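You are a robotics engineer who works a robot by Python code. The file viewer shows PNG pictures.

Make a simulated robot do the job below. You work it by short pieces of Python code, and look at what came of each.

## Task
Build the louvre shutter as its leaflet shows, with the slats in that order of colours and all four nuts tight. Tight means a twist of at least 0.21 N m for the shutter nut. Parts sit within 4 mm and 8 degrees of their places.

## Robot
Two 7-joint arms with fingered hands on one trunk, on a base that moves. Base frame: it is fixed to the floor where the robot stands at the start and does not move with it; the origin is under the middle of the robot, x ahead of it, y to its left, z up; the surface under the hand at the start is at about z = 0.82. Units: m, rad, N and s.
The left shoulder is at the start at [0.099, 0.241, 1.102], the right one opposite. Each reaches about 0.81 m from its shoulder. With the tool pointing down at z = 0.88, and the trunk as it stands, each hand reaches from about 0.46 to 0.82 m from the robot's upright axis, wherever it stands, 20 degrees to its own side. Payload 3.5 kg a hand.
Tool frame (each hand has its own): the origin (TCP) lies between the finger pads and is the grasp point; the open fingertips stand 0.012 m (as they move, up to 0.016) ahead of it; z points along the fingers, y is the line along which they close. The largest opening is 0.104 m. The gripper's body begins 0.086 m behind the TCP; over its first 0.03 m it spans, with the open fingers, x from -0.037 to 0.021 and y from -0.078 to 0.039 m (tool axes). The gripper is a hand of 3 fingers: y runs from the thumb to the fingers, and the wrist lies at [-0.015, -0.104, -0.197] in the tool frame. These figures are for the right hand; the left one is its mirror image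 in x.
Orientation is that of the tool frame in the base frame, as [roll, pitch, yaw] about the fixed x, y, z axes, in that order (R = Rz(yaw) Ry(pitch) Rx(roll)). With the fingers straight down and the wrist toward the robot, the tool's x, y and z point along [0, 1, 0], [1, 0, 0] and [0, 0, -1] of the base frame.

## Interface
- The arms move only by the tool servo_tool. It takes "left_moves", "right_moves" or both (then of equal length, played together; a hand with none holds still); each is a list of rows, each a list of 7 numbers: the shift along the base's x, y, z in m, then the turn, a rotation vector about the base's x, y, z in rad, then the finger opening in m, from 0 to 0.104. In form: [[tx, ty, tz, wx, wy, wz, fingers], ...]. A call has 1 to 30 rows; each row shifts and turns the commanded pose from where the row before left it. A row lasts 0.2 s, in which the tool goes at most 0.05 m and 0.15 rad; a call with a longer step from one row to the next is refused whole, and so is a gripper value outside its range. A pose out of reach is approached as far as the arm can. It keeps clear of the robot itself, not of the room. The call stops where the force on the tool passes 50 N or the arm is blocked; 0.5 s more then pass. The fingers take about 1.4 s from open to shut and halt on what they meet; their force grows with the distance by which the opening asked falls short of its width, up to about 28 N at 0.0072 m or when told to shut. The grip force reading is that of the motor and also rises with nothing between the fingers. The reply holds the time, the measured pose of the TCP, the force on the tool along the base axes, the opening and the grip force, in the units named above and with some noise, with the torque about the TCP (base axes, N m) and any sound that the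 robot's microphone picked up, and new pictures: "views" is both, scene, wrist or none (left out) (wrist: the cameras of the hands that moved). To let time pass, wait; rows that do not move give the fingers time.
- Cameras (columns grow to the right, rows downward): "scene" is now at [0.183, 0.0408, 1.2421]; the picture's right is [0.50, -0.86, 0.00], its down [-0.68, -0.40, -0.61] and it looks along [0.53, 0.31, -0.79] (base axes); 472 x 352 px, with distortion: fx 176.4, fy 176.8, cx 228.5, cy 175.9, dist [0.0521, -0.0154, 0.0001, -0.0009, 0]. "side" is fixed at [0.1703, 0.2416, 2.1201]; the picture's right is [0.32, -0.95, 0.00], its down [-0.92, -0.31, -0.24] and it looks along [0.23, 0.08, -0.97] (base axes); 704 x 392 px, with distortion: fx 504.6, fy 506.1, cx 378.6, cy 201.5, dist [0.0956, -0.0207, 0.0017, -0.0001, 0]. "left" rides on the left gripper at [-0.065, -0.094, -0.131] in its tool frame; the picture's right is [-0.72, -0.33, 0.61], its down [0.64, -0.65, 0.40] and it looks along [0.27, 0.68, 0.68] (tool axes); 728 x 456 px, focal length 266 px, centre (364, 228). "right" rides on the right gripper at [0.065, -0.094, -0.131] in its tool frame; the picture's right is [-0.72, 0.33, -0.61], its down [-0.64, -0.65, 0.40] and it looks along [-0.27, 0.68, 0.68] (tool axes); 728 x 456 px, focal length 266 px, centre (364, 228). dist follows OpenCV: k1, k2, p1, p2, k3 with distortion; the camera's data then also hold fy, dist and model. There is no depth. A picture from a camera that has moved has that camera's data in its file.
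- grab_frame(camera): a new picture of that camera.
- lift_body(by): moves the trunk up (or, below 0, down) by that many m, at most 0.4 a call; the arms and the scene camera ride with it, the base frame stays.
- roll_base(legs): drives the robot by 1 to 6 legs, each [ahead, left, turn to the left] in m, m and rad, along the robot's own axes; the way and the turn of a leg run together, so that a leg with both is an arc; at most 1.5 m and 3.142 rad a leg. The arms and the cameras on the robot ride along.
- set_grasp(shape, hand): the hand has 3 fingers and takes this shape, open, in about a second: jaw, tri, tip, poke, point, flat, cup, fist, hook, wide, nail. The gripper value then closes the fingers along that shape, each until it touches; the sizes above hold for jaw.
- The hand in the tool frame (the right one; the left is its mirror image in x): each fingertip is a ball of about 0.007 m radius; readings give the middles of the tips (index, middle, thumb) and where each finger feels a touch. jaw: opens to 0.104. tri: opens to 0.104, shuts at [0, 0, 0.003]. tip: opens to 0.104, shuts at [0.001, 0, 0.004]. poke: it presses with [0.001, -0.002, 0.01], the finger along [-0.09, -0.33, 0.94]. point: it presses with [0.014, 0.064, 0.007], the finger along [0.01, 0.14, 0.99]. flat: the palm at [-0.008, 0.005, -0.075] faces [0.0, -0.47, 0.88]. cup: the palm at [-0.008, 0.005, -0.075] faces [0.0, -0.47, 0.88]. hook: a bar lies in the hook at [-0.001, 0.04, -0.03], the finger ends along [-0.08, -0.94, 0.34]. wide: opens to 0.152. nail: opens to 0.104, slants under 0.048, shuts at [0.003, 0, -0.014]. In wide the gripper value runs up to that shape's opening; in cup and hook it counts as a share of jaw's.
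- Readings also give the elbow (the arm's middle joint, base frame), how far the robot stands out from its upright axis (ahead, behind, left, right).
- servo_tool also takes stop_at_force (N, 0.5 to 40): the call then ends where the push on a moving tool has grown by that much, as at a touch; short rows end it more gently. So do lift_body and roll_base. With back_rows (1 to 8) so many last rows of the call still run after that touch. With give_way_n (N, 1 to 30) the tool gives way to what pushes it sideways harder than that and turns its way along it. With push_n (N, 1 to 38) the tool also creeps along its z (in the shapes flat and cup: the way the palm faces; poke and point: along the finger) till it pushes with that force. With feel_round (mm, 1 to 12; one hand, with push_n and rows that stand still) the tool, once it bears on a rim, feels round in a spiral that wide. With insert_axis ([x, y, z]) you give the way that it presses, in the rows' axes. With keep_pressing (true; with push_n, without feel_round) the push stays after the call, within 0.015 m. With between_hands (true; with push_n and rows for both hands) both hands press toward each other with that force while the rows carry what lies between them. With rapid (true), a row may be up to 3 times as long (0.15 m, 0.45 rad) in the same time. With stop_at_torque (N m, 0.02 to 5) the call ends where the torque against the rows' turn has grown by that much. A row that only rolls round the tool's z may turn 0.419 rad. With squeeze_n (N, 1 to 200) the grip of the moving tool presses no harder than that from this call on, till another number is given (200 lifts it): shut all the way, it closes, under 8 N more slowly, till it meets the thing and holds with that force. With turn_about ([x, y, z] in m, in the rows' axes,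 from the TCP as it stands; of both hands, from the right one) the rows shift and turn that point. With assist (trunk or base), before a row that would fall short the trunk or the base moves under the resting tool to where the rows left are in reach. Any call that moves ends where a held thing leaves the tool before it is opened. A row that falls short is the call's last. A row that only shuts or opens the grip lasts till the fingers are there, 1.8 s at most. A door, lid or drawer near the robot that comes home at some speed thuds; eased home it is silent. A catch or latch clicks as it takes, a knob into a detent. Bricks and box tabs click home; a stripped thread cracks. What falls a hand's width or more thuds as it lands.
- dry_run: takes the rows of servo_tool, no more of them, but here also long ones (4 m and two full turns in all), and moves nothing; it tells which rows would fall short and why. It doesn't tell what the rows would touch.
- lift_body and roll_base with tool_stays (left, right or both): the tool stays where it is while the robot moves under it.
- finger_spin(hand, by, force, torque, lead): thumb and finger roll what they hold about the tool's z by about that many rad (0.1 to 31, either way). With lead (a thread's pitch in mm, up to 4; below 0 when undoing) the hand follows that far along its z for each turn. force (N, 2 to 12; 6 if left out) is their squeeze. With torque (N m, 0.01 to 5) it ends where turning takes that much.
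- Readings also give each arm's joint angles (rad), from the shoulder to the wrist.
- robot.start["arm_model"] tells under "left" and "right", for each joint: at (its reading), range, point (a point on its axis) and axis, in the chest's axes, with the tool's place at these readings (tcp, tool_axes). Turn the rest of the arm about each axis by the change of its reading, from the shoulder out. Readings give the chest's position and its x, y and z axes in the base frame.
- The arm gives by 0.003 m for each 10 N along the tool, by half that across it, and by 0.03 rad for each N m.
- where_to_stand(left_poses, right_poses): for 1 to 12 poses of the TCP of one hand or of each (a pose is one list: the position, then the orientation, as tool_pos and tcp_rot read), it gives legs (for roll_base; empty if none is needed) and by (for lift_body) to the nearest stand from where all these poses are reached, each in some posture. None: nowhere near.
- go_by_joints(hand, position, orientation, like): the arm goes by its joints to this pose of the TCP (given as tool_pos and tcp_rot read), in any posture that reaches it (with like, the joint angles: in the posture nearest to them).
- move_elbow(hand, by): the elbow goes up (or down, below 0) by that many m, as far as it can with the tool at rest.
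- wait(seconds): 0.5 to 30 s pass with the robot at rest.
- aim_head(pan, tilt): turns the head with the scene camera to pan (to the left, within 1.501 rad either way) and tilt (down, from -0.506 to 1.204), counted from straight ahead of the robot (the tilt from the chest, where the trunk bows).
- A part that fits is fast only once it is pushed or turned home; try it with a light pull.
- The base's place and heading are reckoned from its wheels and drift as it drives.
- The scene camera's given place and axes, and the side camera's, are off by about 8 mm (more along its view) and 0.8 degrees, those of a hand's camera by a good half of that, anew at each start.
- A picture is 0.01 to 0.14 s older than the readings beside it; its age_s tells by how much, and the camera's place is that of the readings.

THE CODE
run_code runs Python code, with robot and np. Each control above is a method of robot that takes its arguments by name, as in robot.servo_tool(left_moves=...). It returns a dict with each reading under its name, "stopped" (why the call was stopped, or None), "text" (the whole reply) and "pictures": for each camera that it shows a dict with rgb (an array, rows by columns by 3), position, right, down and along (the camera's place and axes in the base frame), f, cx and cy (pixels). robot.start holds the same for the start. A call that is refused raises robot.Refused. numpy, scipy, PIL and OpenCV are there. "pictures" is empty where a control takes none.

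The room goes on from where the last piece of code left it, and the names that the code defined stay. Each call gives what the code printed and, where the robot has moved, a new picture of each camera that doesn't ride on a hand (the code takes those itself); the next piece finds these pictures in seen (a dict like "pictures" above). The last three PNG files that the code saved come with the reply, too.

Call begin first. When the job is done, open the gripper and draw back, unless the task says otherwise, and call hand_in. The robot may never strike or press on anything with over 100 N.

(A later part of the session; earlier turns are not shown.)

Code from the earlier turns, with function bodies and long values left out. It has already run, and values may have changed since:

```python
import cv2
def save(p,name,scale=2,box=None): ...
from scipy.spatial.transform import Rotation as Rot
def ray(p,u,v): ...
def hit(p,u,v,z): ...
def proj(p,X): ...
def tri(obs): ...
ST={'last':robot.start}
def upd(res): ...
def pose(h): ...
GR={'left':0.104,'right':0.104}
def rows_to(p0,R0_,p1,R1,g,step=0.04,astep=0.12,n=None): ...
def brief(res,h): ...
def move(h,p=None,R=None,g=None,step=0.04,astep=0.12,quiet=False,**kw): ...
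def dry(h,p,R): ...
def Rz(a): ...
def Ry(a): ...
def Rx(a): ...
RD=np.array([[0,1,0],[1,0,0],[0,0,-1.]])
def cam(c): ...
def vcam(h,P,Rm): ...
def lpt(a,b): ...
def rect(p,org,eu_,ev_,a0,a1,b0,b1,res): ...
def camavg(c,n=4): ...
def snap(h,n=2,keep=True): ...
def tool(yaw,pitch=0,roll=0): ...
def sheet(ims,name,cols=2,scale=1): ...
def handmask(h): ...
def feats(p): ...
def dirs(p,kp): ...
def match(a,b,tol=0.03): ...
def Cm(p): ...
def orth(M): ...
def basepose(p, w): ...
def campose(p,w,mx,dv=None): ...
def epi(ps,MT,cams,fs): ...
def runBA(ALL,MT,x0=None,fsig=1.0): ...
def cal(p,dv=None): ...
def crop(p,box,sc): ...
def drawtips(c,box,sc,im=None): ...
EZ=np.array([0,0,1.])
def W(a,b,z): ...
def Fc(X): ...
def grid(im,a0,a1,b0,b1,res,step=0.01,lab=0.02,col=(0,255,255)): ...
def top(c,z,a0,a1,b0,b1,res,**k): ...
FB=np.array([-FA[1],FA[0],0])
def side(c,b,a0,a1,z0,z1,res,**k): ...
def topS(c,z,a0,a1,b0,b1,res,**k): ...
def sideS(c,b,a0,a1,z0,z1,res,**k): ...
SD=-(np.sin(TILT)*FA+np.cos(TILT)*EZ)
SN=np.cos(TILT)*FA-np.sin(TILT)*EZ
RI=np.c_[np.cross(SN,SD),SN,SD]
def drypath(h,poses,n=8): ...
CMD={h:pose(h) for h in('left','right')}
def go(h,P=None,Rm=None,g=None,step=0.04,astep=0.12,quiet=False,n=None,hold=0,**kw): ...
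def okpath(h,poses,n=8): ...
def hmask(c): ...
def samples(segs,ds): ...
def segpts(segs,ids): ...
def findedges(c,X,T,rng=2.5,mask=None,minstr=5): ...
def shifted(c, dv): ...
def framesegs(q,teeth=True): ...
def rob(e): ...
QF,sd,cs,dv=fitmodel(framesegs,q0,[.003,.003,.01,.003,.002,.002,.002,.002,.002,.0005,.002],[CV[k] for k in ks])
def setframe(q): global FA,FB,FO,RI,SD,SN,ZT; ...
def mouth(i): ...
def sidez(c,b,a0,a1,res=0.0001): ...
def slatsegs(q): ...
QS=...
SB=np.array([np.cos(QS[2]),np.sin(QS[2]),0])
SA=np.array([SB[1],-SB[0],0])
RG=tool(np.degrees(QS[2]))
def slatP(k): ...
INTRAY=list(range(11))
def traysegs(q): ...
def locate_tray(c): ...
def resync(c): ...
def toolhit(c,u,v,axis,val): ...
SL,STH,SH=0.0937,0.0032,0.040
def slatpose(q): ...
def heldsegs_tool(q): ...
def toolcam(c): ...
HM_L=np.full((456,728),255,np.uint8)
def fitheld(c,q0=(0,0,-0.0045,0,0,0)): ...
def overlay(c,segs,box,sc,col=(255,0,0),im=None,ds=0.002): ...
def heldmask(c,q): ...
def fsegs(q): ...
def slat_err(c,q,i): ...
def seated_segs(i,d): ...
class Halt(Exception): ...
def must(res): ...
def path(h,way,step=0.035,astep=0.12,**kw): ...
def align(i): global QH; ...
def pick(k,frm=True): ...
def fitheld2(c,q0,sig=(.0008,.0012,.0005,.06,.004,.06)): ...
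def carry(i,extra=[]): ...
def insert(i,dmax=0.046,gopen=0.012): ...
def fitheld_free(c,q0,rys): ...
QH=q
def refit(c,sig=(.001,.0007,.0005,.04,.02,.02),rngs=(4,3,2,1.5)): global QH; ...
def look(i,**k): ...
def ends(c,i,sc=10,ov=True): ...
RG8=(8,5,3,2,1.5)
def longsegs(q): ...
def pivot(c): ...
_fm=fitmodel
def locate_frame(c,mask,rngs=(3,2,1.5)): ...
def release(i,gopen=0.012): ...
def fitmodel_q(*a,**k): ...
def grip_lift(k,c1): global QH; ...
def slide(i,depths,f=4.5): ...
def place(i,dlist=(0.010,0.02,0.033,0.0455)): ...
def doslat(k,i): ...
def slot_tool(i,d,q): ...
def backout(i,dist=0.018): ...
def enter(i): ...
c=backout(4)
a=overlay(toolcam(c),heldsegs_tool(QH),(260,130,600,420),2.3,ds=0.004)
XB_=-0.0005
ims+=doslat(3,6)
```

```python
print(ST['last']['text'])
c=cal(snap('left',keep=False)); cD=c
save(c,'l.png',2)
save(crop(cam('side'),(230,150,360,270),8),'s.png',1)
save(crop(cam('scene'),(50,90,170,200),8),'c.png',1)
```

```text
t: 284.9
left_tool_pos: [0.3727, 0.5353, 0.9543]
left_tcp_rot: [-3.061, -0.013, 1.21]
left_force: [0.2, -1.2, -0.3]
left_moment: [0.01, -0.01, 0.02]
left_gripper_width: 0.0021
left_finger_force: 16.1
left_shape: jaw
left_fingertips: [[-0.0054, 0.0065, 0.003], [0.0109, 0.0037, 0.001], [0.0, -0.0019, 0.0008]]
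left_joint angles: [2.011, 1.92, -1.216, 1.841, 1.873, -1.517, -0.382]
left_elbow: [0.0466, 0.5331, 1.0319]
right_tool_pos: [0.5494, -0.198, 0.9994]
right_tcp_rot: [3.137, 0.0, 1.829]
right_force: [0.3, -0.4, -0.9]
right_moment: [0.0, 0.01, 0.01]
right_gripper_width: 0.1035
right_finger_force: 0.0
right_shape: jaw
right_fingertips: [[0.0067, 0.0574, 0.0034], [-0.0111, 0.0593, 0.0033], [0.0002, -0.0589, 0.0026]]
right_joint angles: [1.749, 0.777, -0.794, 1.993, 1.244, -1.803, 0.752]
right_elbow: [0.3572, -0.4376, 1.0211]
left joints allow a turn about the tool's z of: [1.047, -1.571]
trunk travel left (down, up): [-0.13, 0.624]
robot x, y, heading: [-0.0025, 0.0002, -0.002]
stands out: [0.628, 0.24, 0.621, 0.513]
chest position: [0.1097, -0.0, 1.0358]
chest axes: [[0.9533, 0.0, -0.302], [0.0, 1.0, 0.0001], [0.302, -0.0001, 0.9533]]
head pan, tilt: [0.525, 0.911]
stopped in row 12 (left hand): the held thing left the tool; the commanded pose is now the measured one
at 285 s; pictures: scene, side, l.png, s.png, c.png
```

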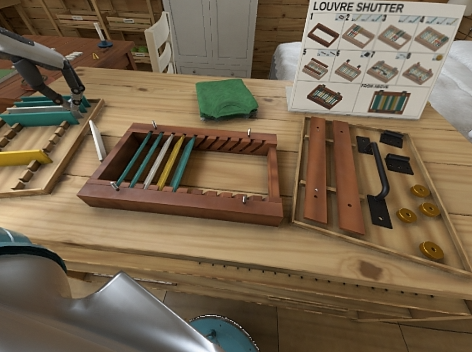

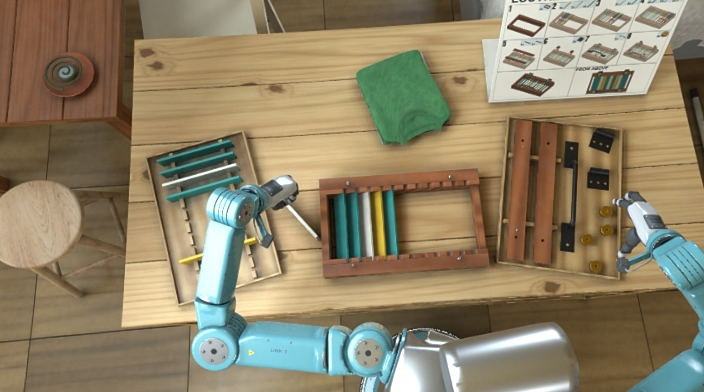

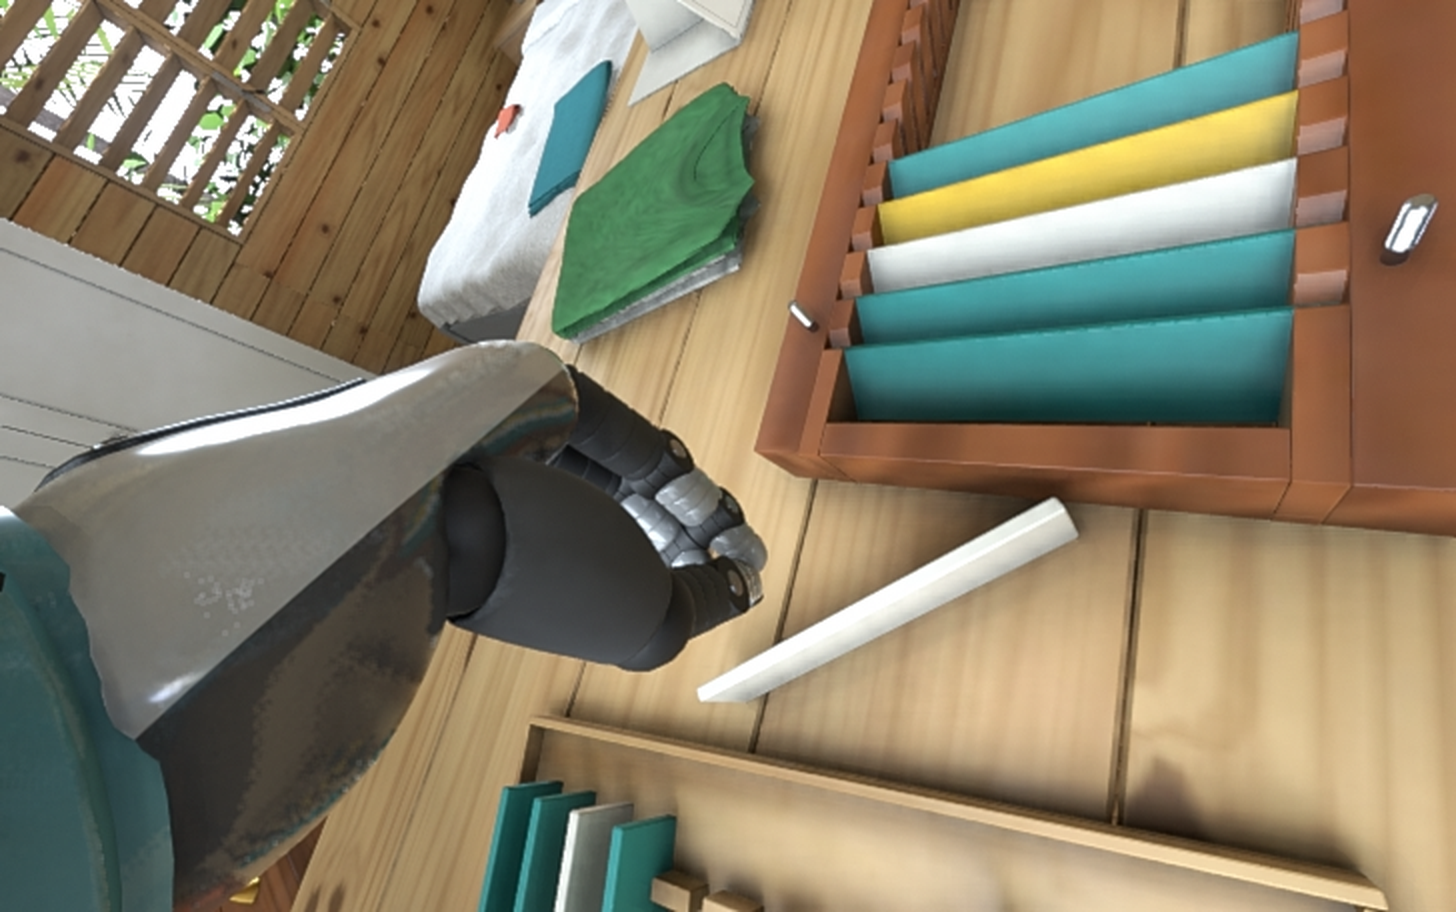

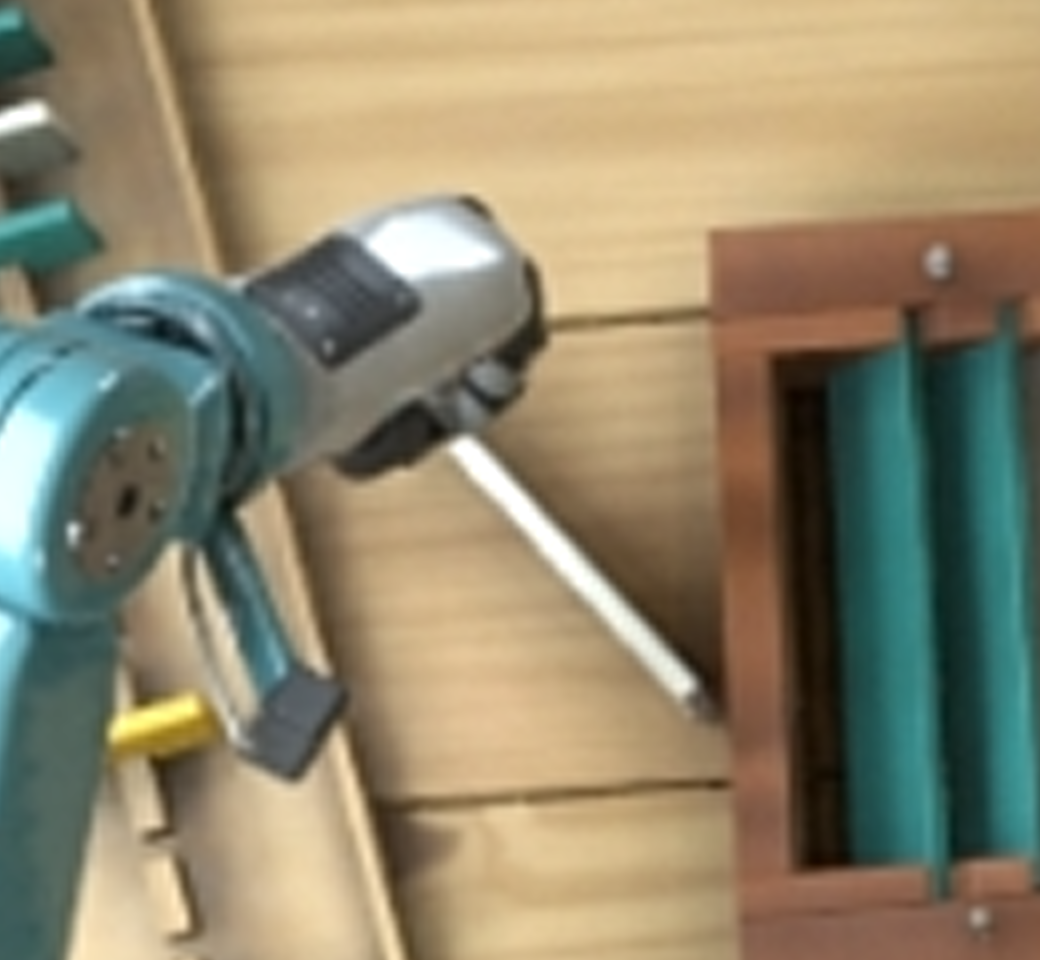

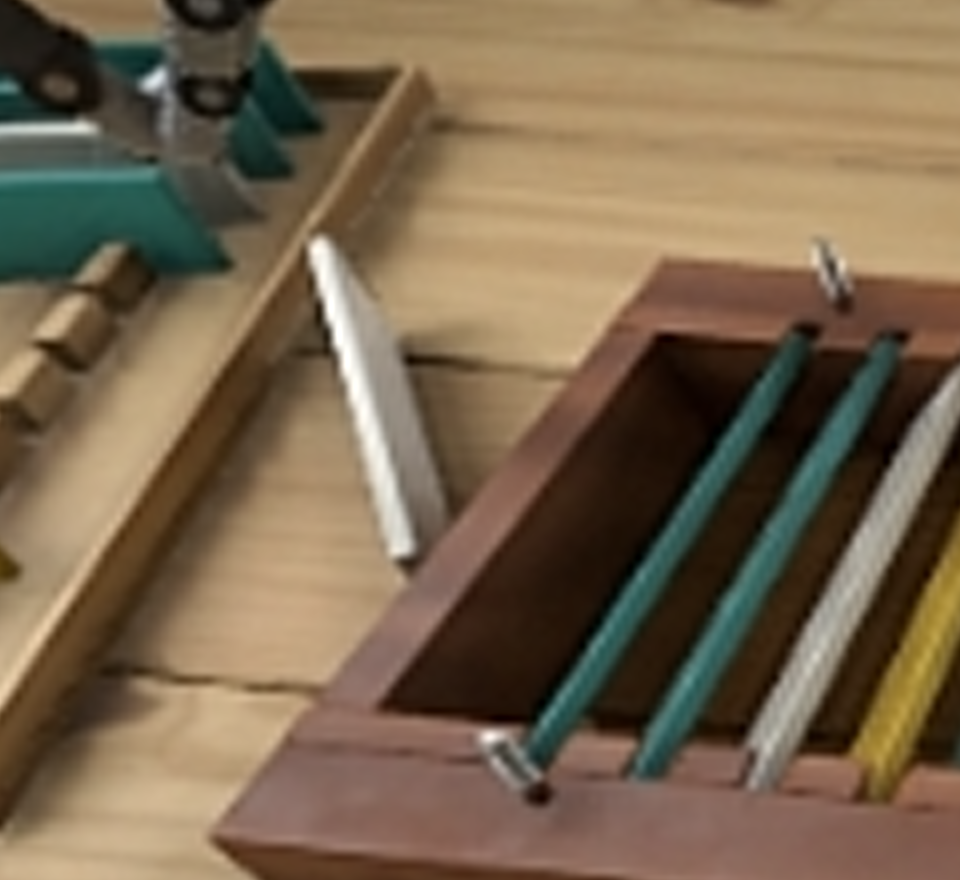

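```python
A_=hit(cD,1057/2,501/2,0.8615);B_=hit(cD,699/2,694/2,0.8615);print(A_,B_,np.linalg.norm(A_-B_))
d_=A_-B_; yaw_=np.arctan2(d_[1],d_[0])+np.pi/2; M_=(A_+B_)/2; print(np.degrees(yaw_),M_)
def freesegs(q):
    x,y,yaw,zt,tl=q; Rm=Rz(yaw)@RD@Rx(tl); o=np.array([x,y,zt])
    return [(o+Rm@a,o+Rm@b) for a,b in heldsegs_tool(np.zeros(6))]
go('left',g=0.03,hold=1,quiet=True)
res=go('left',np.r_[M_[:2],0.91],tool(np.degrees(yaw_)),g=0.022)
c=cal(snap('left',keep=False))
QD,sd,cs,dv=_fm(freesegs,[M_[0],M_[1],yaw_,0.8615,0],[.003,.003,.03,.002,.02],[cD,c],ds=0.003,rngs=(6,4,2.5,1.5),minstr=8); print(QD,sd,dv*1000)
sheet([overlay(cc,freesegs(QD),(270,170,580,400),2.5,ds=0.004) for cc in cs],'l.png')
```

```text
[0.3302 0.4532 0.8615] [0.4176 0.6175 0.8615] 0.18609239532879224
-27.98861113993501 [0.3739 0.5353 0.8615]
left t 287.6 pos [0.3732 0.535  0.9092] err mm [-0.7 -0.3 -0.8] mrad [-1. -1.  8.] F [-0.3, 0.4, 0.0] w 0.0216 gf 0.0 | stop: None 
n [152, 159] med [0.21, 0.19]
[ 0.3733  0.5357 -0.4958  0.8613  0.0005] [0.0004 0.0004 0.0014 0.0007 0.0028] [[-0.3342 -0.1074 -0.2169 -0.0587  0.0661 -0.0427]
 [ 0.3502  0.097   0.2314  0.0121 -0.0198  0.0469]]
at 288 s; pictures: scene, side, l.png
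```

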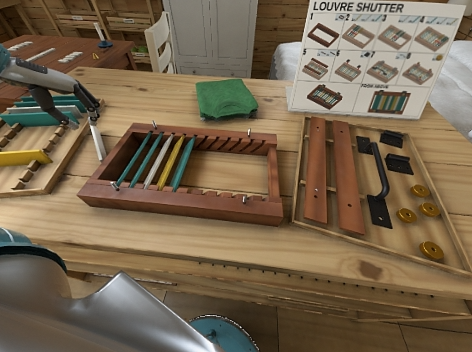

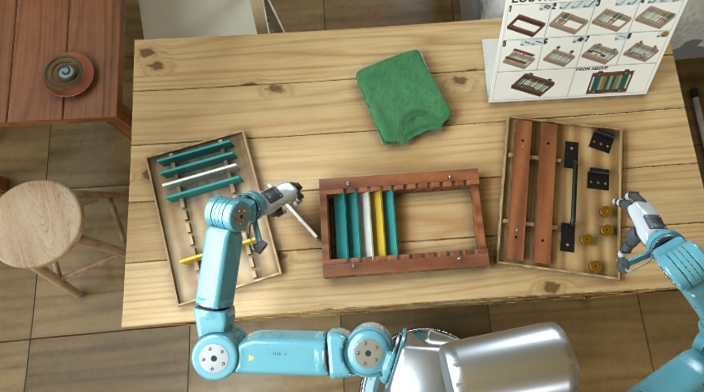

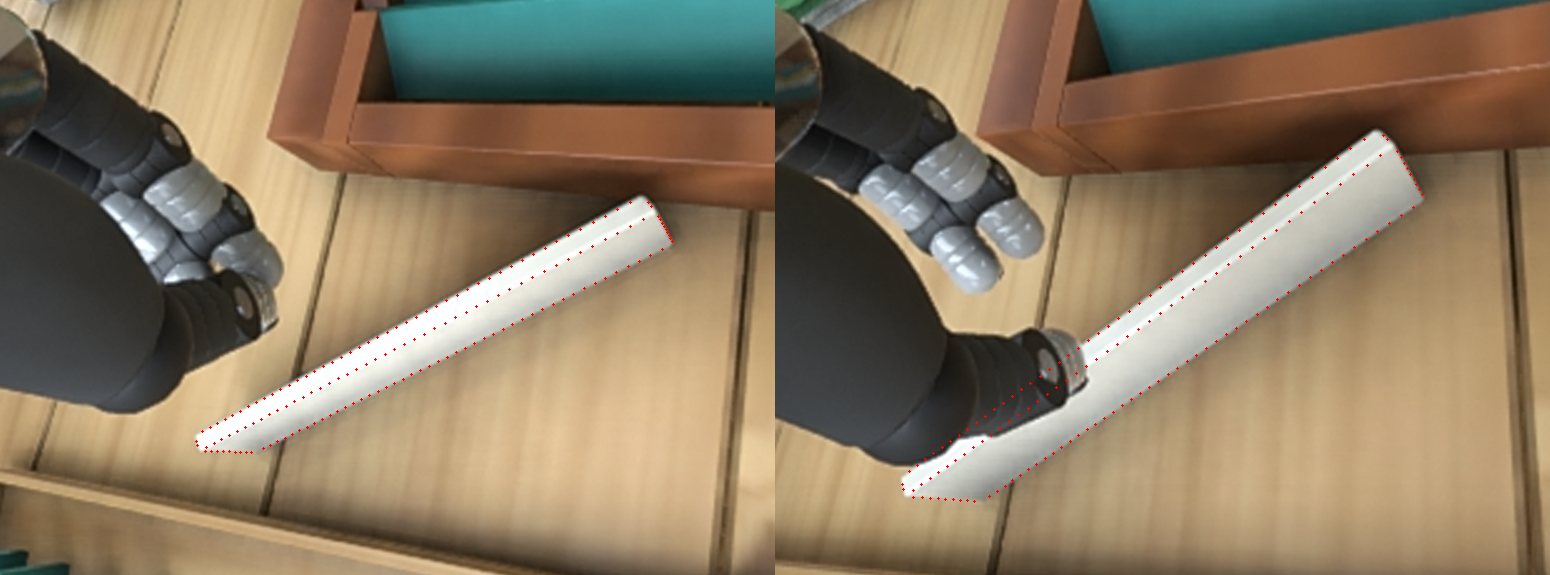

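```python
resync(cs[1]); RGd=tool(np.degrees(QD[2])); PD=np.array([QD[0],QD[1],QD[3]])
must(go('left',PD+0.016*EZ,RGd,g=0.016,step=0.01,hold=1))
must(go('left',PD-0.011*EZ,RGd,step=0.004,stop_at_force=3))
c1=cal(snap('left',keep=False))
q0=np.r_[c1['R'].T@(PD-c1['tcp']),Rot.from_matrix(c1['R'].T@RGd).as_rotvec()]; print(q0*1000)
SQ=13
res=must(go('left',g=0.0,hold=3,squeeze_n=SQ)); print(res.get('left_touch'))
must(go('left',CMD['left'][0]+0.006*EZ,step=0.003))
QH=q0.copy();QH[1]=-0.0006
c=cal(snap('left',keep=False)); QH=fitheld2(c,QH); print(QH*1000)
for j in range(4):
    upd(robot.wait(seconds=1.0)); c=cal(snap('left',n=1,keep=False)); refit(c,rngs=RG8); s=c['state']
    print(s['t'],(QH*1000).round(1),s['left_finger_force'],s['left_gripper_width'],s['left_touch'])
save(overlay(toolcam(c),heldsegs_tool(QH),(260,130,600,420),4,ds=0.004),'l.png',1)
```

```text
left t 289.2 pos [0.374  0.5369 0.8773] err mm [0.7 1.2 0. ] mrad [ 0. -2. -2.] F [-0.7, 0.4, 0.4] w 0.0142 gf 0.0 | stop: None 
left t 290.9 pos [0.3747 0.5353 0.8487] err mm [ 1.4 -0.4 -1.6] mrad [ 0. -2. -2.] F [0.1, 0.8, 1.0] w 0.0142 gf 0.0 | stop: None 
[ -0.3644  -0.7019 -12.3837   0.9248  -0.7833  -2.6138]
left t 293.0 pos [0.3746 0.5353 0.8489] err mm [ 1.3 -0.4 -1.4] mrad [ 0. -2. -2.] F [0.03, -0.13, 0.18] w 0.001 gf 13.0 | stop: None 
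[[-0.0061, 0.0014, 0.004], [0.011, 0.0029, 0.0046], [0.0006, -0.0036, 0.0025]]
left t 293.9 pos [0.3746 0.5352 0.8546] err mm [ 1.3 -0.5 -1.7] mrad [ 0. -2. -2.] F [-0.9, 0.4, 0.2] w 0.001 gf 13.5 | stop: None 
[  0.4574  -1.2966 -12.148   47.8316  -3.534   59.8145]
295.9 [  0.5  -1.3 -12.4  50.   -8.7  52.9] 12.8 0.0011 [[-0.0065, 0.0032, 0.0043], [0.0112, 0.0039, 0.0043], [0.0005, -0.004, 0.0024]]
297.4 [  0.6  -1.3 -12.5  49.8  -9.8  53.5] 13.4 0.0011 [[-0.0055, 0.0027, 0.0041], [0.0114, 0.0041, 0.0036], [-0.0002, -0.0043, 0.0029]]
298.9 [  0.4  -1.5 -12.5  45.9  -8.2  37.9] 13.3 0.001 [[-0.006, 0.0023, 0.004], [0.011, 0.0029, 0.0043], [0.0, -0.0037, 0.0032]]
300.5 [  0.4  -1.5 -12.5  45.7  -7.9  37.8] 13.5 0.001 [[-0.0063, 0.0027, 0.0039], [0.0112, 0.004, 0.004], [0.0002, -0.0044, 0.0031]]
at 300 s; pictures: scene, side, l.png
```

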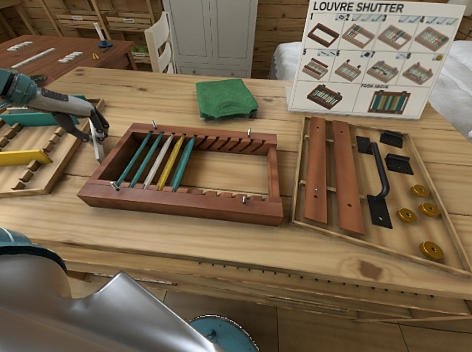

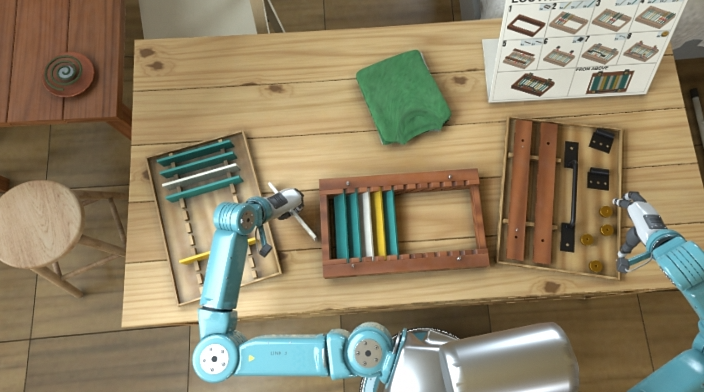

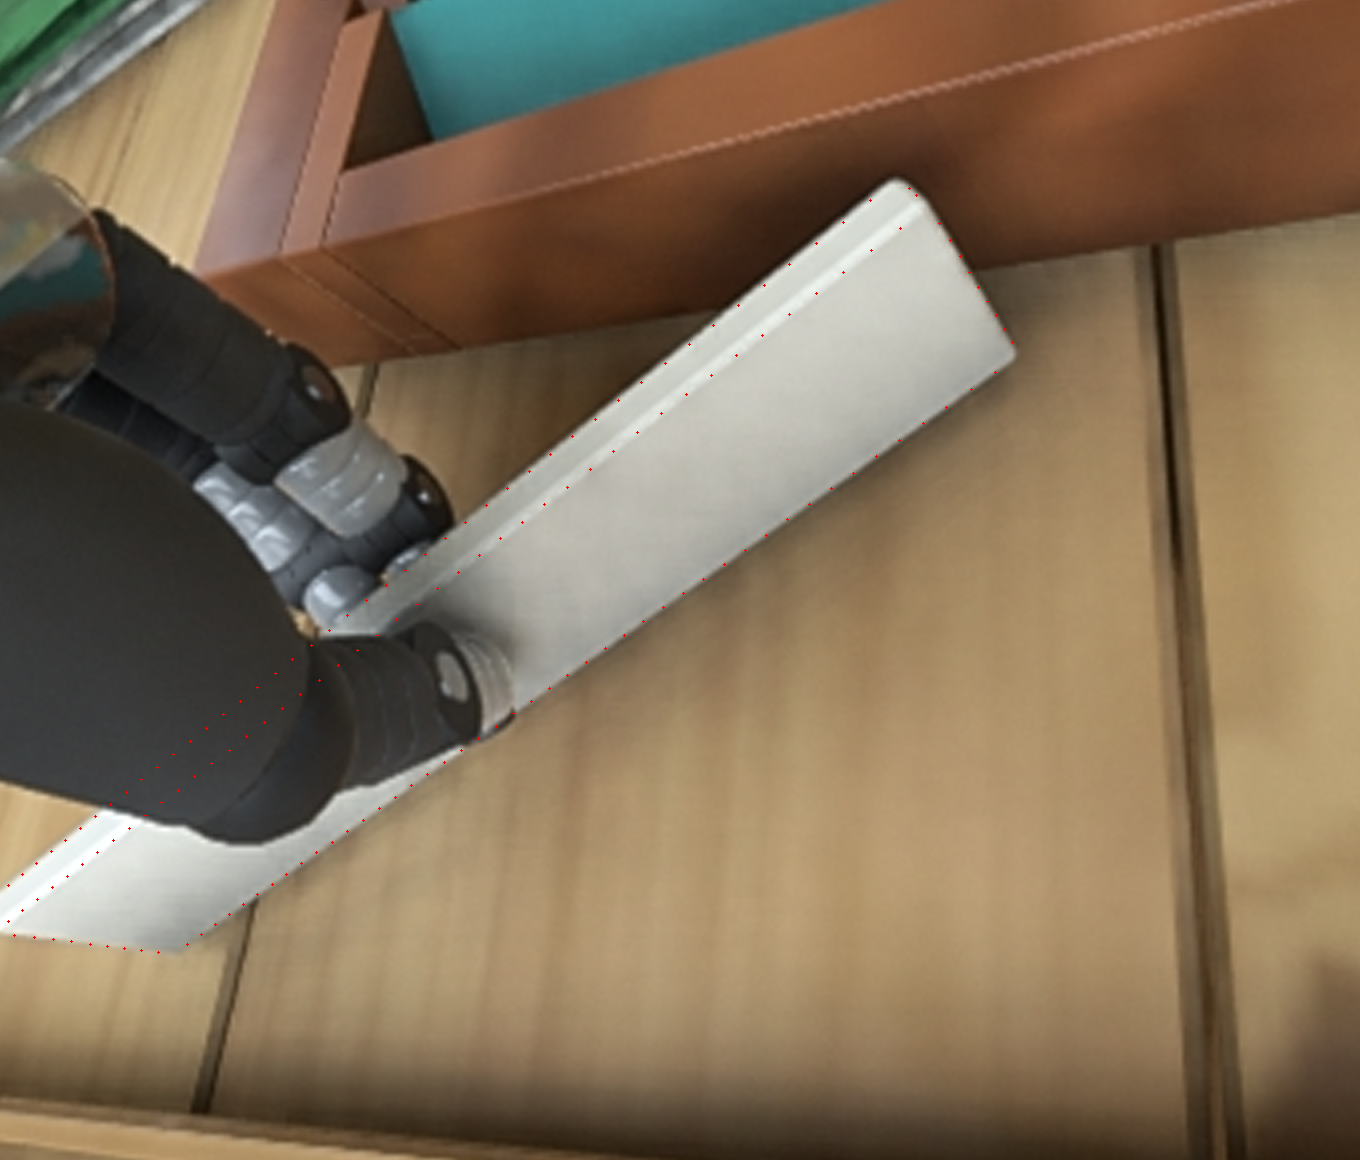

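```python
must(go('left',np.r_[CMD['left'][0][:2],0.935],step=0.012,quiet=True))
MID=(np.array([0.38,0.50,0.94]),tool(-30,5))
def carry(i,extra=[]):
    P1,R1=slot_tool(i,-0.017,QH)
    path('left',extra+[MID,(P1+0.028*EZ,R1)],step=0.02,astep=0.07)
    must(go('left',P1,R1,step=0.01,stop_at_force=3,quiet=True))
carry(5); b=align(5); save(b,'b.png',1.5)
ims=place(5,(0.010,0.02,0.033,0.043)); sheet(ims,'l.png')
```

```text
held [  0.7  -3.  -11.8  69.  -15.5  74. ]
frame [-0.5  0.2 -0.3 -0.5 -1.   0.2] (array([ 1.4, -0.7, -2.2]), array([-3.3, -3.7, -2.6])) err [[0.7, -3.7, -15.7], [0.6, 3.2, -14.9]] [ 1.1 -0.2  2.1] [2.014, 0.799, -1.433, 2.0, 1.728, -1.747, 0.068]
err [[-1.1, -1.2, -10.8], [-1.1, -0.3, -8.4]] [ 0.5 -0.7  0.3] held [  0.9  -3.  -11.6  73.2 -23.7  80.6] dv [-0.1  0.4 -1.   0.  -1.5  0.1] F [ 0.2 -0.2  0.3]
err [[-1.4, -0.6, -5.4], [-1.5, -6.8, -4.0]] [ 1.3 -0.4 -1.9] held [  1.   -4.3 -11.3  94.5 -29.1  42.3] dv [-0.1 -0.4 -0.1  0.4 -1.2 -0.2] F [ 0.1 -0.4 -0.1]
err [[-0.5, -0.6, -7.9], [-0.5, 1.2, -8.0]] [0.6 0.  0.5] held [  0.7  -3.8 -11.4 108.5 -31.8  61.4] dv [ 0.6  0.1  0.1 -0.2 -1.4  0.1] F [-0.5 -1.5 -0.3]
err [[-0.2, 0.7, -5.0], [-0.2, 1.7, -4.7]] [-0.9 -0.1  0.3] held [  1.4  -3.  -11.4  89.1 -34.2  58.6] dv [ 0.4 -0.  -0.2 -0.2 -1.7 -0.3] F [ 0.3 -1.7 -1.6]
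err [[-0.3, 0.4, -7.8], [-0.3, 0.9, -7.3]] [-0.4 -0.1  0.2] held [  1.2  -2.4 -11.4  83.2 -38.8  60.8] dv [-0.5 -0.6 -0.3  0.5 -1.5 -0.4] F [-0.3 -0.4  0.3]
err [[-1.7, -0.2, -5.7], [-1.7, 0.9, -4.6]] [-1.  -0.3  0.4] held [  1.2  -2.2 -11.3  72.7 -42.5  63.9] dv [-0.3  0.3 -0.3  0.  -1.1 -0.4] F [ 0.2 -0.2 -0.4]
Traceback (most recent call last):
  File "code54", line 9, in <module>
    ims=place(5,(0.010,0.02,0.033,0.043)); sheet(ims,'l.png')
  File "code46", line 42, in place
    ims=enter(i); slide(i,dlist); a=release(i)
  File "code49", line 17, in enter
    else: raise Halt('no align')
          ^^^^^^^^^^^^^^^^^^^^^^
Halt: no align
at 316 s; pictures: scene, side, b.png
```

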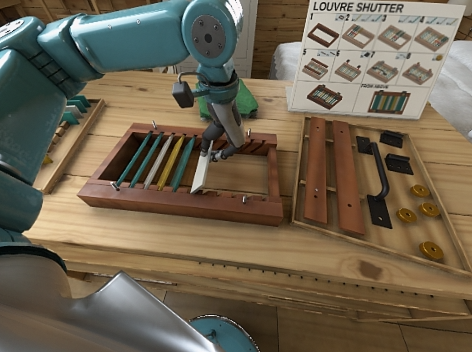

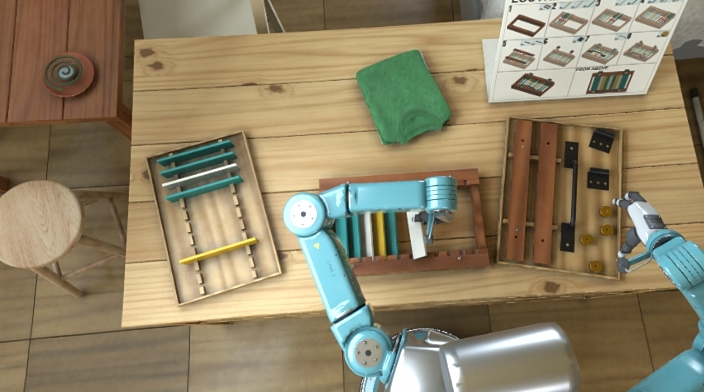

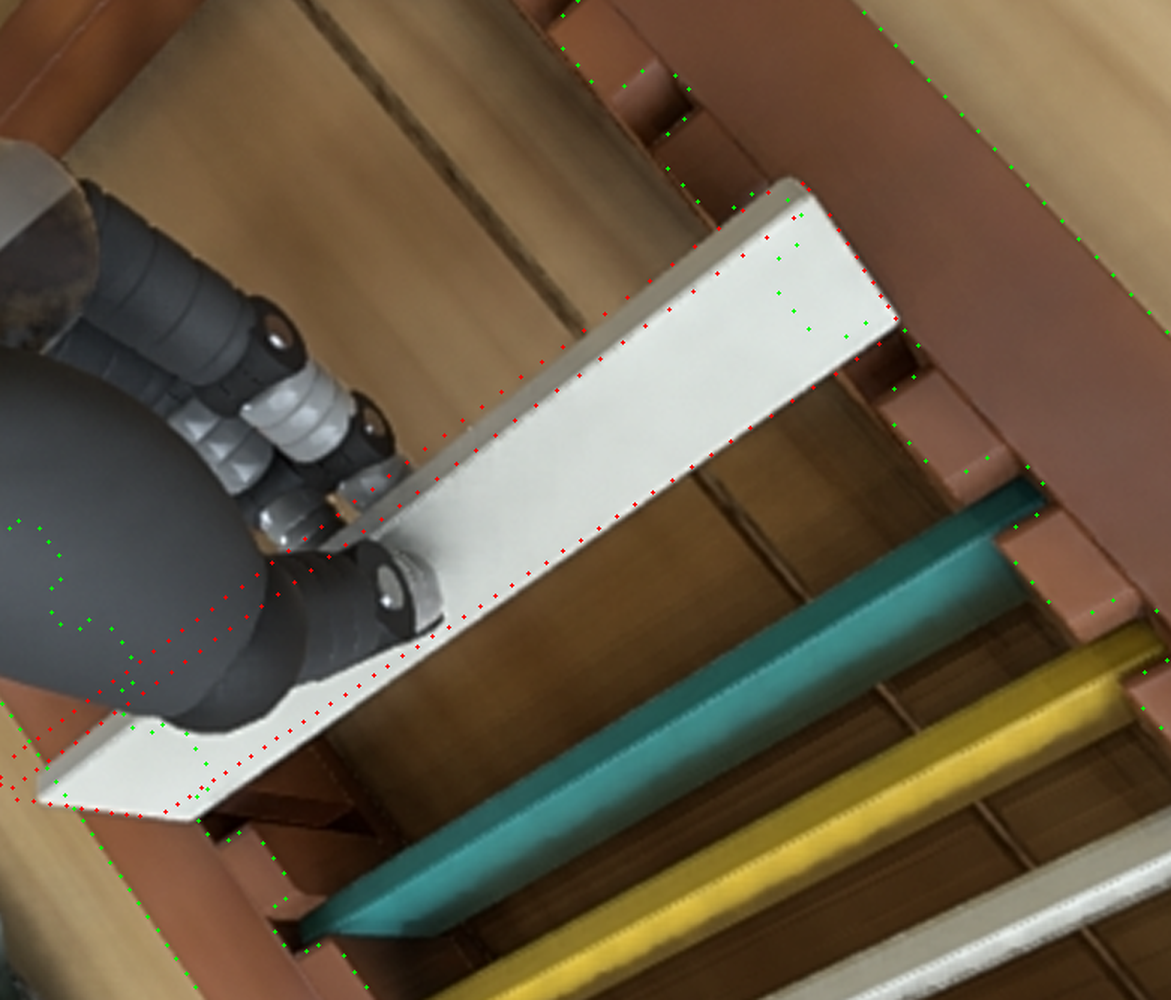

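```python
def fitheld_all(c,q0):
    ct=toolcam(c); f=cv2.GaussianBlur(c['rgb'].astype(np.float32),(0,0),1.3)
    gx=cv2.Sobel(f,cv2.CV_32F,1,0);gy=cv2.Sobel(f,cv2.CV_32F,0,1)
    S0_=heldsegs_tool(np.zeros(6)); ids=samples(S0_,0.007); X0,T0=segpts(S0_,ids)
    rng=np.random.default_rng(0)
    def score(Q):
        Rm=Rot.from_rotvec(Q[:,3:]).as_matrix(); X=np.einsum('nij,kj->nki',Rm,X0)+Q[:,None,:3]; T=np.einsum('nij,kj->nki',Rm,T0)
        uv=proj(ct,X.reshape(-1,3)); t=proj(ct,(X+T*1e-3).reshape(-1,3))-uv; t/=np.linalg.norm(t,axis=1,keepdims=True)
        u=np.clip(uv.round().astype(int),0,[727,455]); g=np.linalg.norm(-gx[u[:,1],u[:,0]]*t[:,1:]+gy[u[:,1],u[:,0]]*t[:,:1],axis=1)
        return (np.minimum(g,150)*(HM_L[u[:,1],u[:,0]]>0)).reshape(len(Q),-1).sum(1)
    lo=np.array([q0[0]-.003,-.002,min(q0[2]-.002,-0.004),-0.03,q0[4]-.1,-.12]);hi=np.array([q0[0]+.003,.001,0.002,0.15,q0[4]+.1,.12])
    Q=lo+(hi-lo)*rng.random((20000,6)); s=score(Q)
    for it in range(5):
        top_=Q[np.argsort(-s)[:60]]; Q=np.r_[top_,np.clip(np.repeat(top_,60,0)+rng.normal(size=(3600,6))*(hi-lo)*0.06*0.7**it,lo,hi)]; s=score(Q)
    q1=Q[s.argmax()]
    q,sd,_,_=_fm(heldsegs_tool,q1,(.002,.001,.003,.06,.05,.05),[ct],ds=0.003,vsig=(1e-6,1e-6),rngs=(3,2,1.5),masks=[HM_L],minstr=8)
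    return q
c=cal(snap('left',keep=False)); QH=fitheld_all(c,QH); print(QH*1000,c['state']['left_touch'],c['state']['left_gripper_width'],c['state']['left_finger_force'],c['state']['left_mean force'])
c,dv=locate_frame(c,heldmask(c,QH)); resync(c); print(slat_err(c,QH,5))
im=overlay(toolcam(c),heldsegs_tool(QH),(260,130,600,420),4.5,ds=0.004)
save(overlay(c,framesegs(QF),(260,130,600,420),4.5,(0,255,0),im,ds=0.004),'l.png',1)
```

```text
n [182] med [0.13]
[   0.8872   -0.6082   -5.0111  138.2752 -105.5985   48.8246] [[-0.0069, 0.0017, 0.0035], [0.0115, 0.0038, 0.003], [0.0, -0.0044, 0.0039]] 0.0008 12.3 [-0.05, 0.42, -0.26]
(array([[-3.9918,  0.8366, -5.8296],
       [-4.4724, -0.8424,  7.4768]]), array([ 2.6759, -4.0831, -0.4186]))
at 317 s; pictures: scene, side, l.png
```

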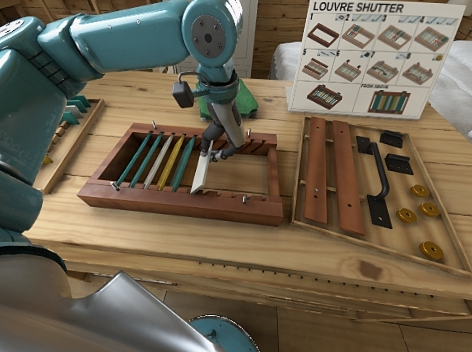

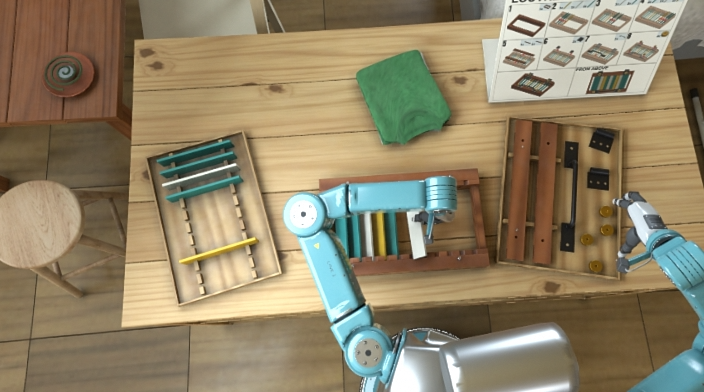

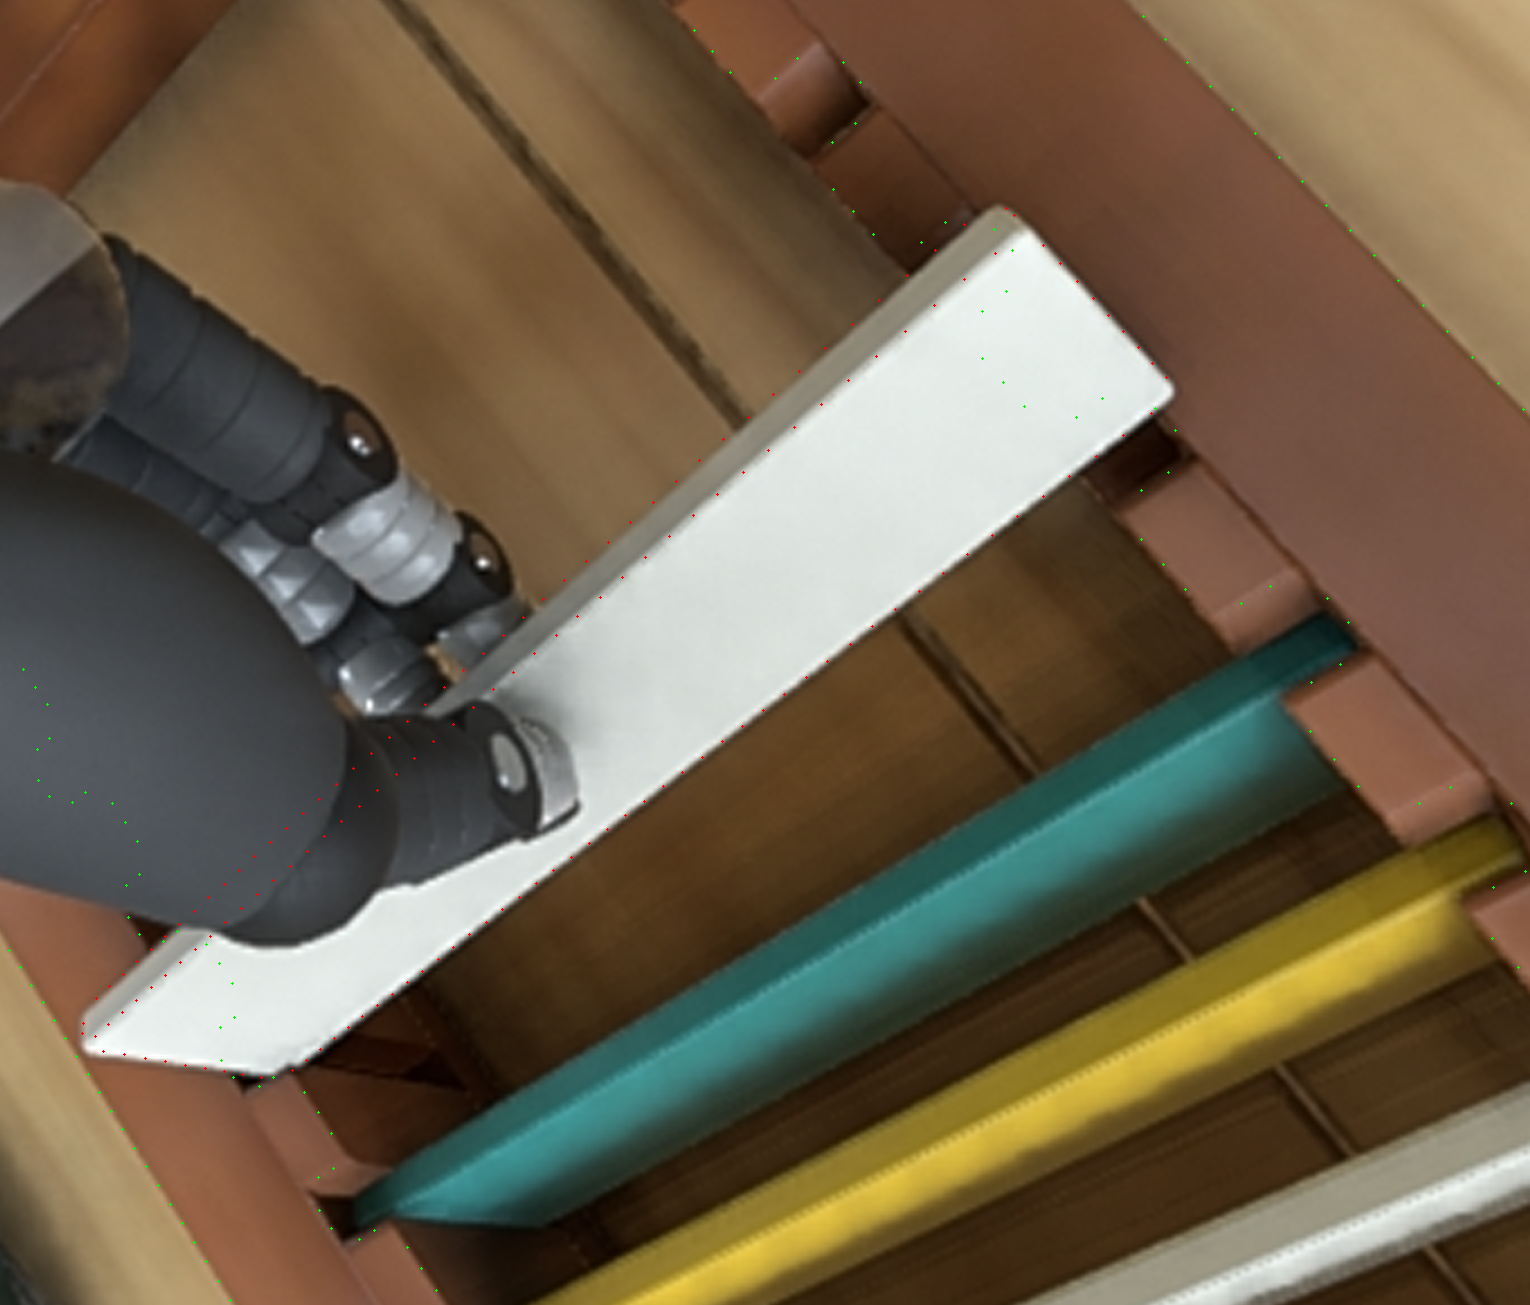

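```python
SG=(.001,.0007,.001,.04,.01,.02)
def enter(i):
    go('left',*slot_tool(i,-0.009,QH),step=0.005,astep=0.03,quiet=True)
    c,er=look(i,rngs=RG8,sig=SG)
    for d in (-0.0045,-0.008,-0.0045,-0.008,-0.0045):
        go('left',*slot_tool(i,d,QH),step=0.003,astep=0.03,quiet=True)
        c,er=look(i,rngs=RG8,sig=SG)
        if d==-0.0045 and np.abs(er[0][:,1]+0.3).max()<1.1 and abs(er[0][:,0].mean()-XB_*1000)<0.6: break
    else: sheet(ends(c,i,5),'l.png',2,2); raise Halt('no align')
    must(go('left',*slot_tool(i,0.002,QH),step=0.002,stop_at_force=3,quiet=True))
    q_=QH.copy(); c,er=look(i,sig=SG)
    ims=ends(c,i,5)
    if abs(QH[4]-q_[4])>0.018 or np.abs(er[0][:,:2]).max()>2: sheet(ims,'l.png',2,2); raise Halt('caught?')
    return ims
ims=place(5); sheet(ims,'l.png')
```

```text
err [[0.9, 0.4, -6.9], [0.8, 0.1, -11.3]] [-1.1  1.4 -0.1] held [  0.9  -1.2  -5.6 112.  -79.2  53.4] dv [-0.1 -0.2 -0.1  0.3 -1.6  0.5] F [-0.1  0.2  0.4]
err [[-0.0, -0.1, -4.3], [-0.0, -0.1, -5.2]] [ 0.6  0.3 -0. ] held [  0.7  -0.8  -5.5 125.5 -76.   48.5] dv [-0.8  0.5 -0.3  0.2 -1.1 -0.2] F [ 0.   0.3 -0.2]
err [[0.1, -0.4, 2.9], [0.1, -0.7, 2.3]] [ 0.5  0.2 -0.1] held [  0.6  -0.6  -5.2 133.2 -73.7  54.9] dv [-0.   0.2  0.2  0.4 -1.4  0.2] F [ 0.5  0.2 -0.2]
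0.01 err [[-0.7, -0.5, 9.0], [-0.7, 0.1, 9.4]] pivot [-2.9 -0.2] F [-0.1  0.   0.5] dv [ 0.3 -0.4 -0.6]
0.02 err [[-1.1, 0.0, 19.9], [-1.1, 0.6, 20.3]] pivot [4.1 0. ] F [ 0.1 -0.6  0.1] dv [ 0.6 -0.4 -0.3]
0.033 err [[-0.6, -0.1, 33.3], [-0.6, -0.4, 32.3]] pivot [ 7.2 -0.2] F [ 0.1  1.  -0.3] dv [ 0.1 -0.2  0.5]
0.0455 err [[-0.9, -0.4, 45.4], [-0.9, 0.3, 45.8]] pivot [ 6.2 -0.1] F [-0.1  0.7  0.2] dv [-0.1  0.2 -0.7]
after [ 0.7 -0.1  0.2 -0.2 -1.8 -0.3]
at 332 s; pictures: scene, side, l.png
```

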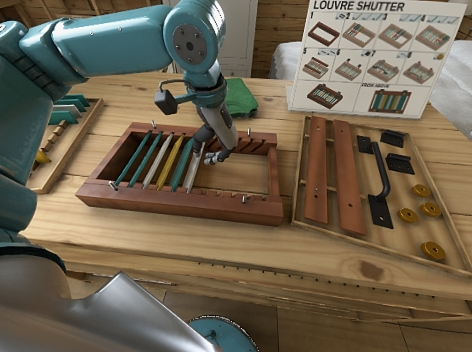

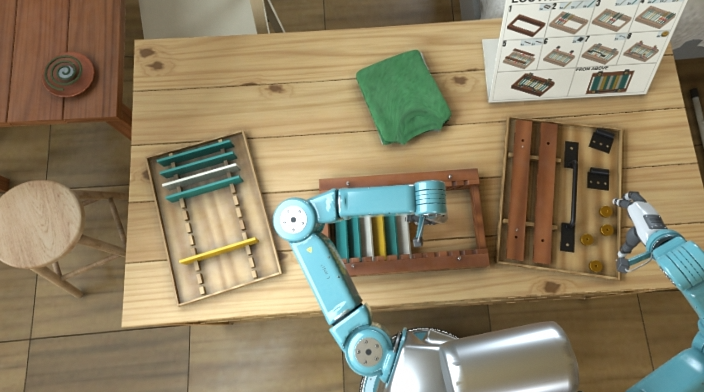

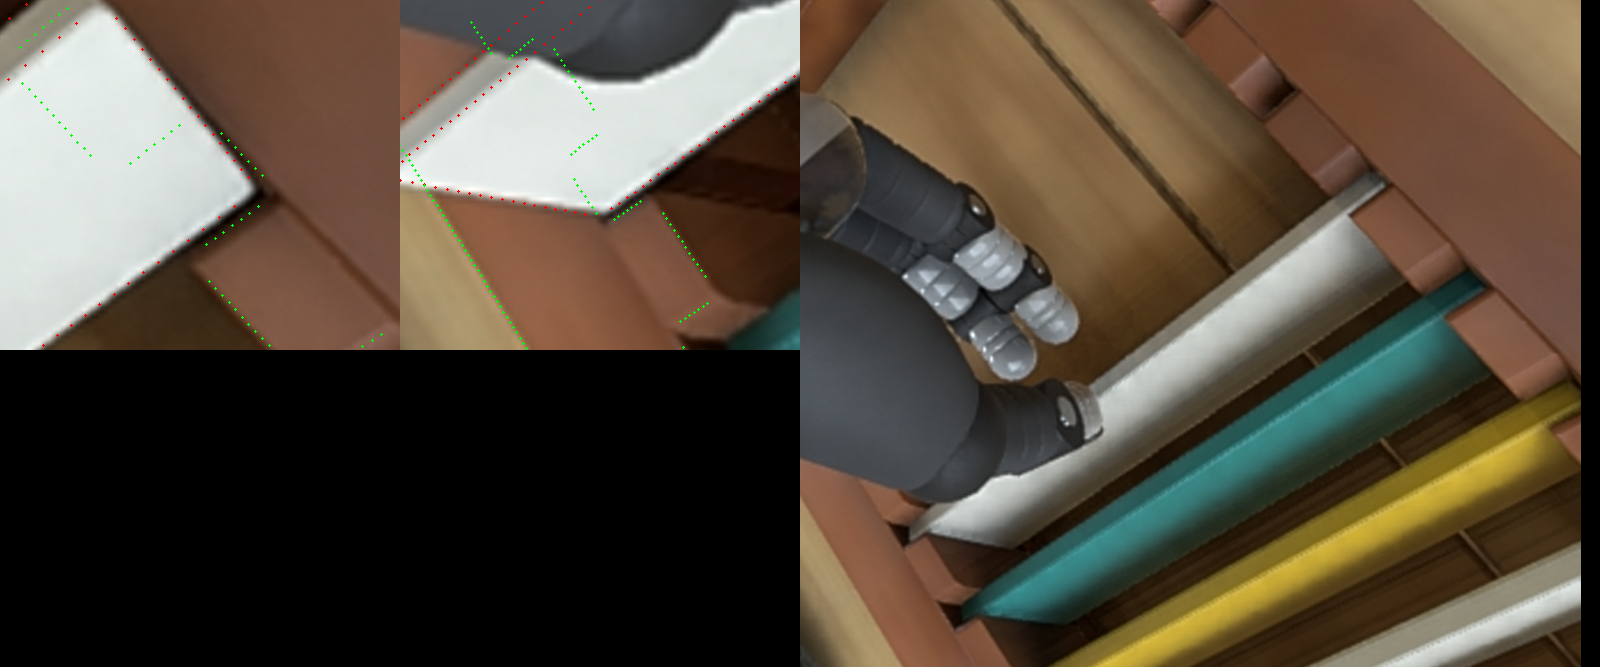

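```python
def traysegs(q):
    S=slatsegs(QS); S=[S[8*k+j] for k in INTRAY for j in range(8)]
    B=SB;A=SA
    for k in INTRAY:
        for e in(-1,1):
            o=slatP(k)+QS[3]*EZ-QS[5]*B+e*QS[4]*A
            if k==max(INTRAY) or (k+1 not in INTRAY): S.append((o-0.003*EZ,o-0.035*EZ))
    return S
SQ=16
def pickdeep(k,depth=0.011,frm=True,offy=0.001):
    global QH
    GR['left']=0.02
    if frm: path('left',[(np.r_[CMD['left'][0][:2],0.925],CMD['left'][1]),(MID[0]-0.01*EZ,MID[1])])
    GR['left']=0.011
    path('left',[(slatP(k)+0.895*EZ,RG),(slatP(k)+0.884*EZ,RG)])
    c,dv=locate_tray(cal(snap('left',keep=False))); print('tray',(dv*1000).round(1),resync(c),c['state']['left_gripper_width'],c['state']['left_joint angles'])
    if np.abs(dv[:3]).max()>0.003: raise Halt('tray fit')
    off=offy*SB
    must(go('left',slatP(k)+off+0.879*EZ,RG,quiet=True))
    res=go('left',slatP(k)+off+(QS[3]-depth)*EZ,RG,step=0.004,stop_at_force=3,quiet=True)
    c1,dv=locate_tray(cal(snap('left',keep=False))); resync(c1); print('depth',QS[3]-c1['tcp'][2],c1['state'].get('left_touch'),c1['state']['left_mean force'])
    if c1['tcp'][2]>QS[3]-depth+0.004: save(c1,'l.png',2); raise Halt('high')
    q0=np.r_[c1['R'].T@(slatP(k)+QS[3]*EZ-c1['tcp']),Rot.from_matrix(c1['R'].T@RG).as_rotvec()]
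    P=CMD['left'][0]; P=P+SB*((slatP(k)-P)@SB+0.0003)
    res=must(go('left',P,g=0.0,n=2,hold=3,squeeze_n=SQ,quiet=True)); print('grip',res['left_gripper_width'],res['left_finger_force'],res.get('left_touch'),res['left_mean force'])
    if sum(t is not None for t in res.get('left_touch',[]))<3: raise Halt('no grip')
    must(go('left',np.r_[P[:2],0.878],RG,step=0.006,quiet=True))
    INTRAY.remove(k)
    q0[1]=-0.0006;q0[3]=0.015;q0[5]=0.003
    QH=q0; print('q0',(q0*1000).round(1))
    must(go('left',slatP(k)+0.906*EZ,RG,step=0.012,quiet=True))
def check(tag=''):
    global QH
    c=cal(snap('left',n=1,keep=False)); QH=fitheld_all(c,QH); s=c['state']; print('check',tag,(QH*1000).round(1),s['left_gripper_width'],s['left_finger_force'])
    return c
print(okpath('left',[(MID[0]-0.01*EZ,MID[1]),(slatP(0)+0.895*EZ,RG),(slatP(0)+0.856*EZ,RG),(slatP(0)+0.906*EZ,RG)],7))
```

```text
left hand would fall short: row 27, 28 (row 27: the arm is stretched; short by 0.008 m and 0.0 rad; no clear posture reaches the last pose from here; it does with the base 0.071 m ahead and 0.071 to the left; it does with the tool turned by [0.262, -0.035, 0.0] rad about the base axes; with assist the robot looks for a place from which the rows are in reach)
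False
at 332 s; pictures: scene, side
```

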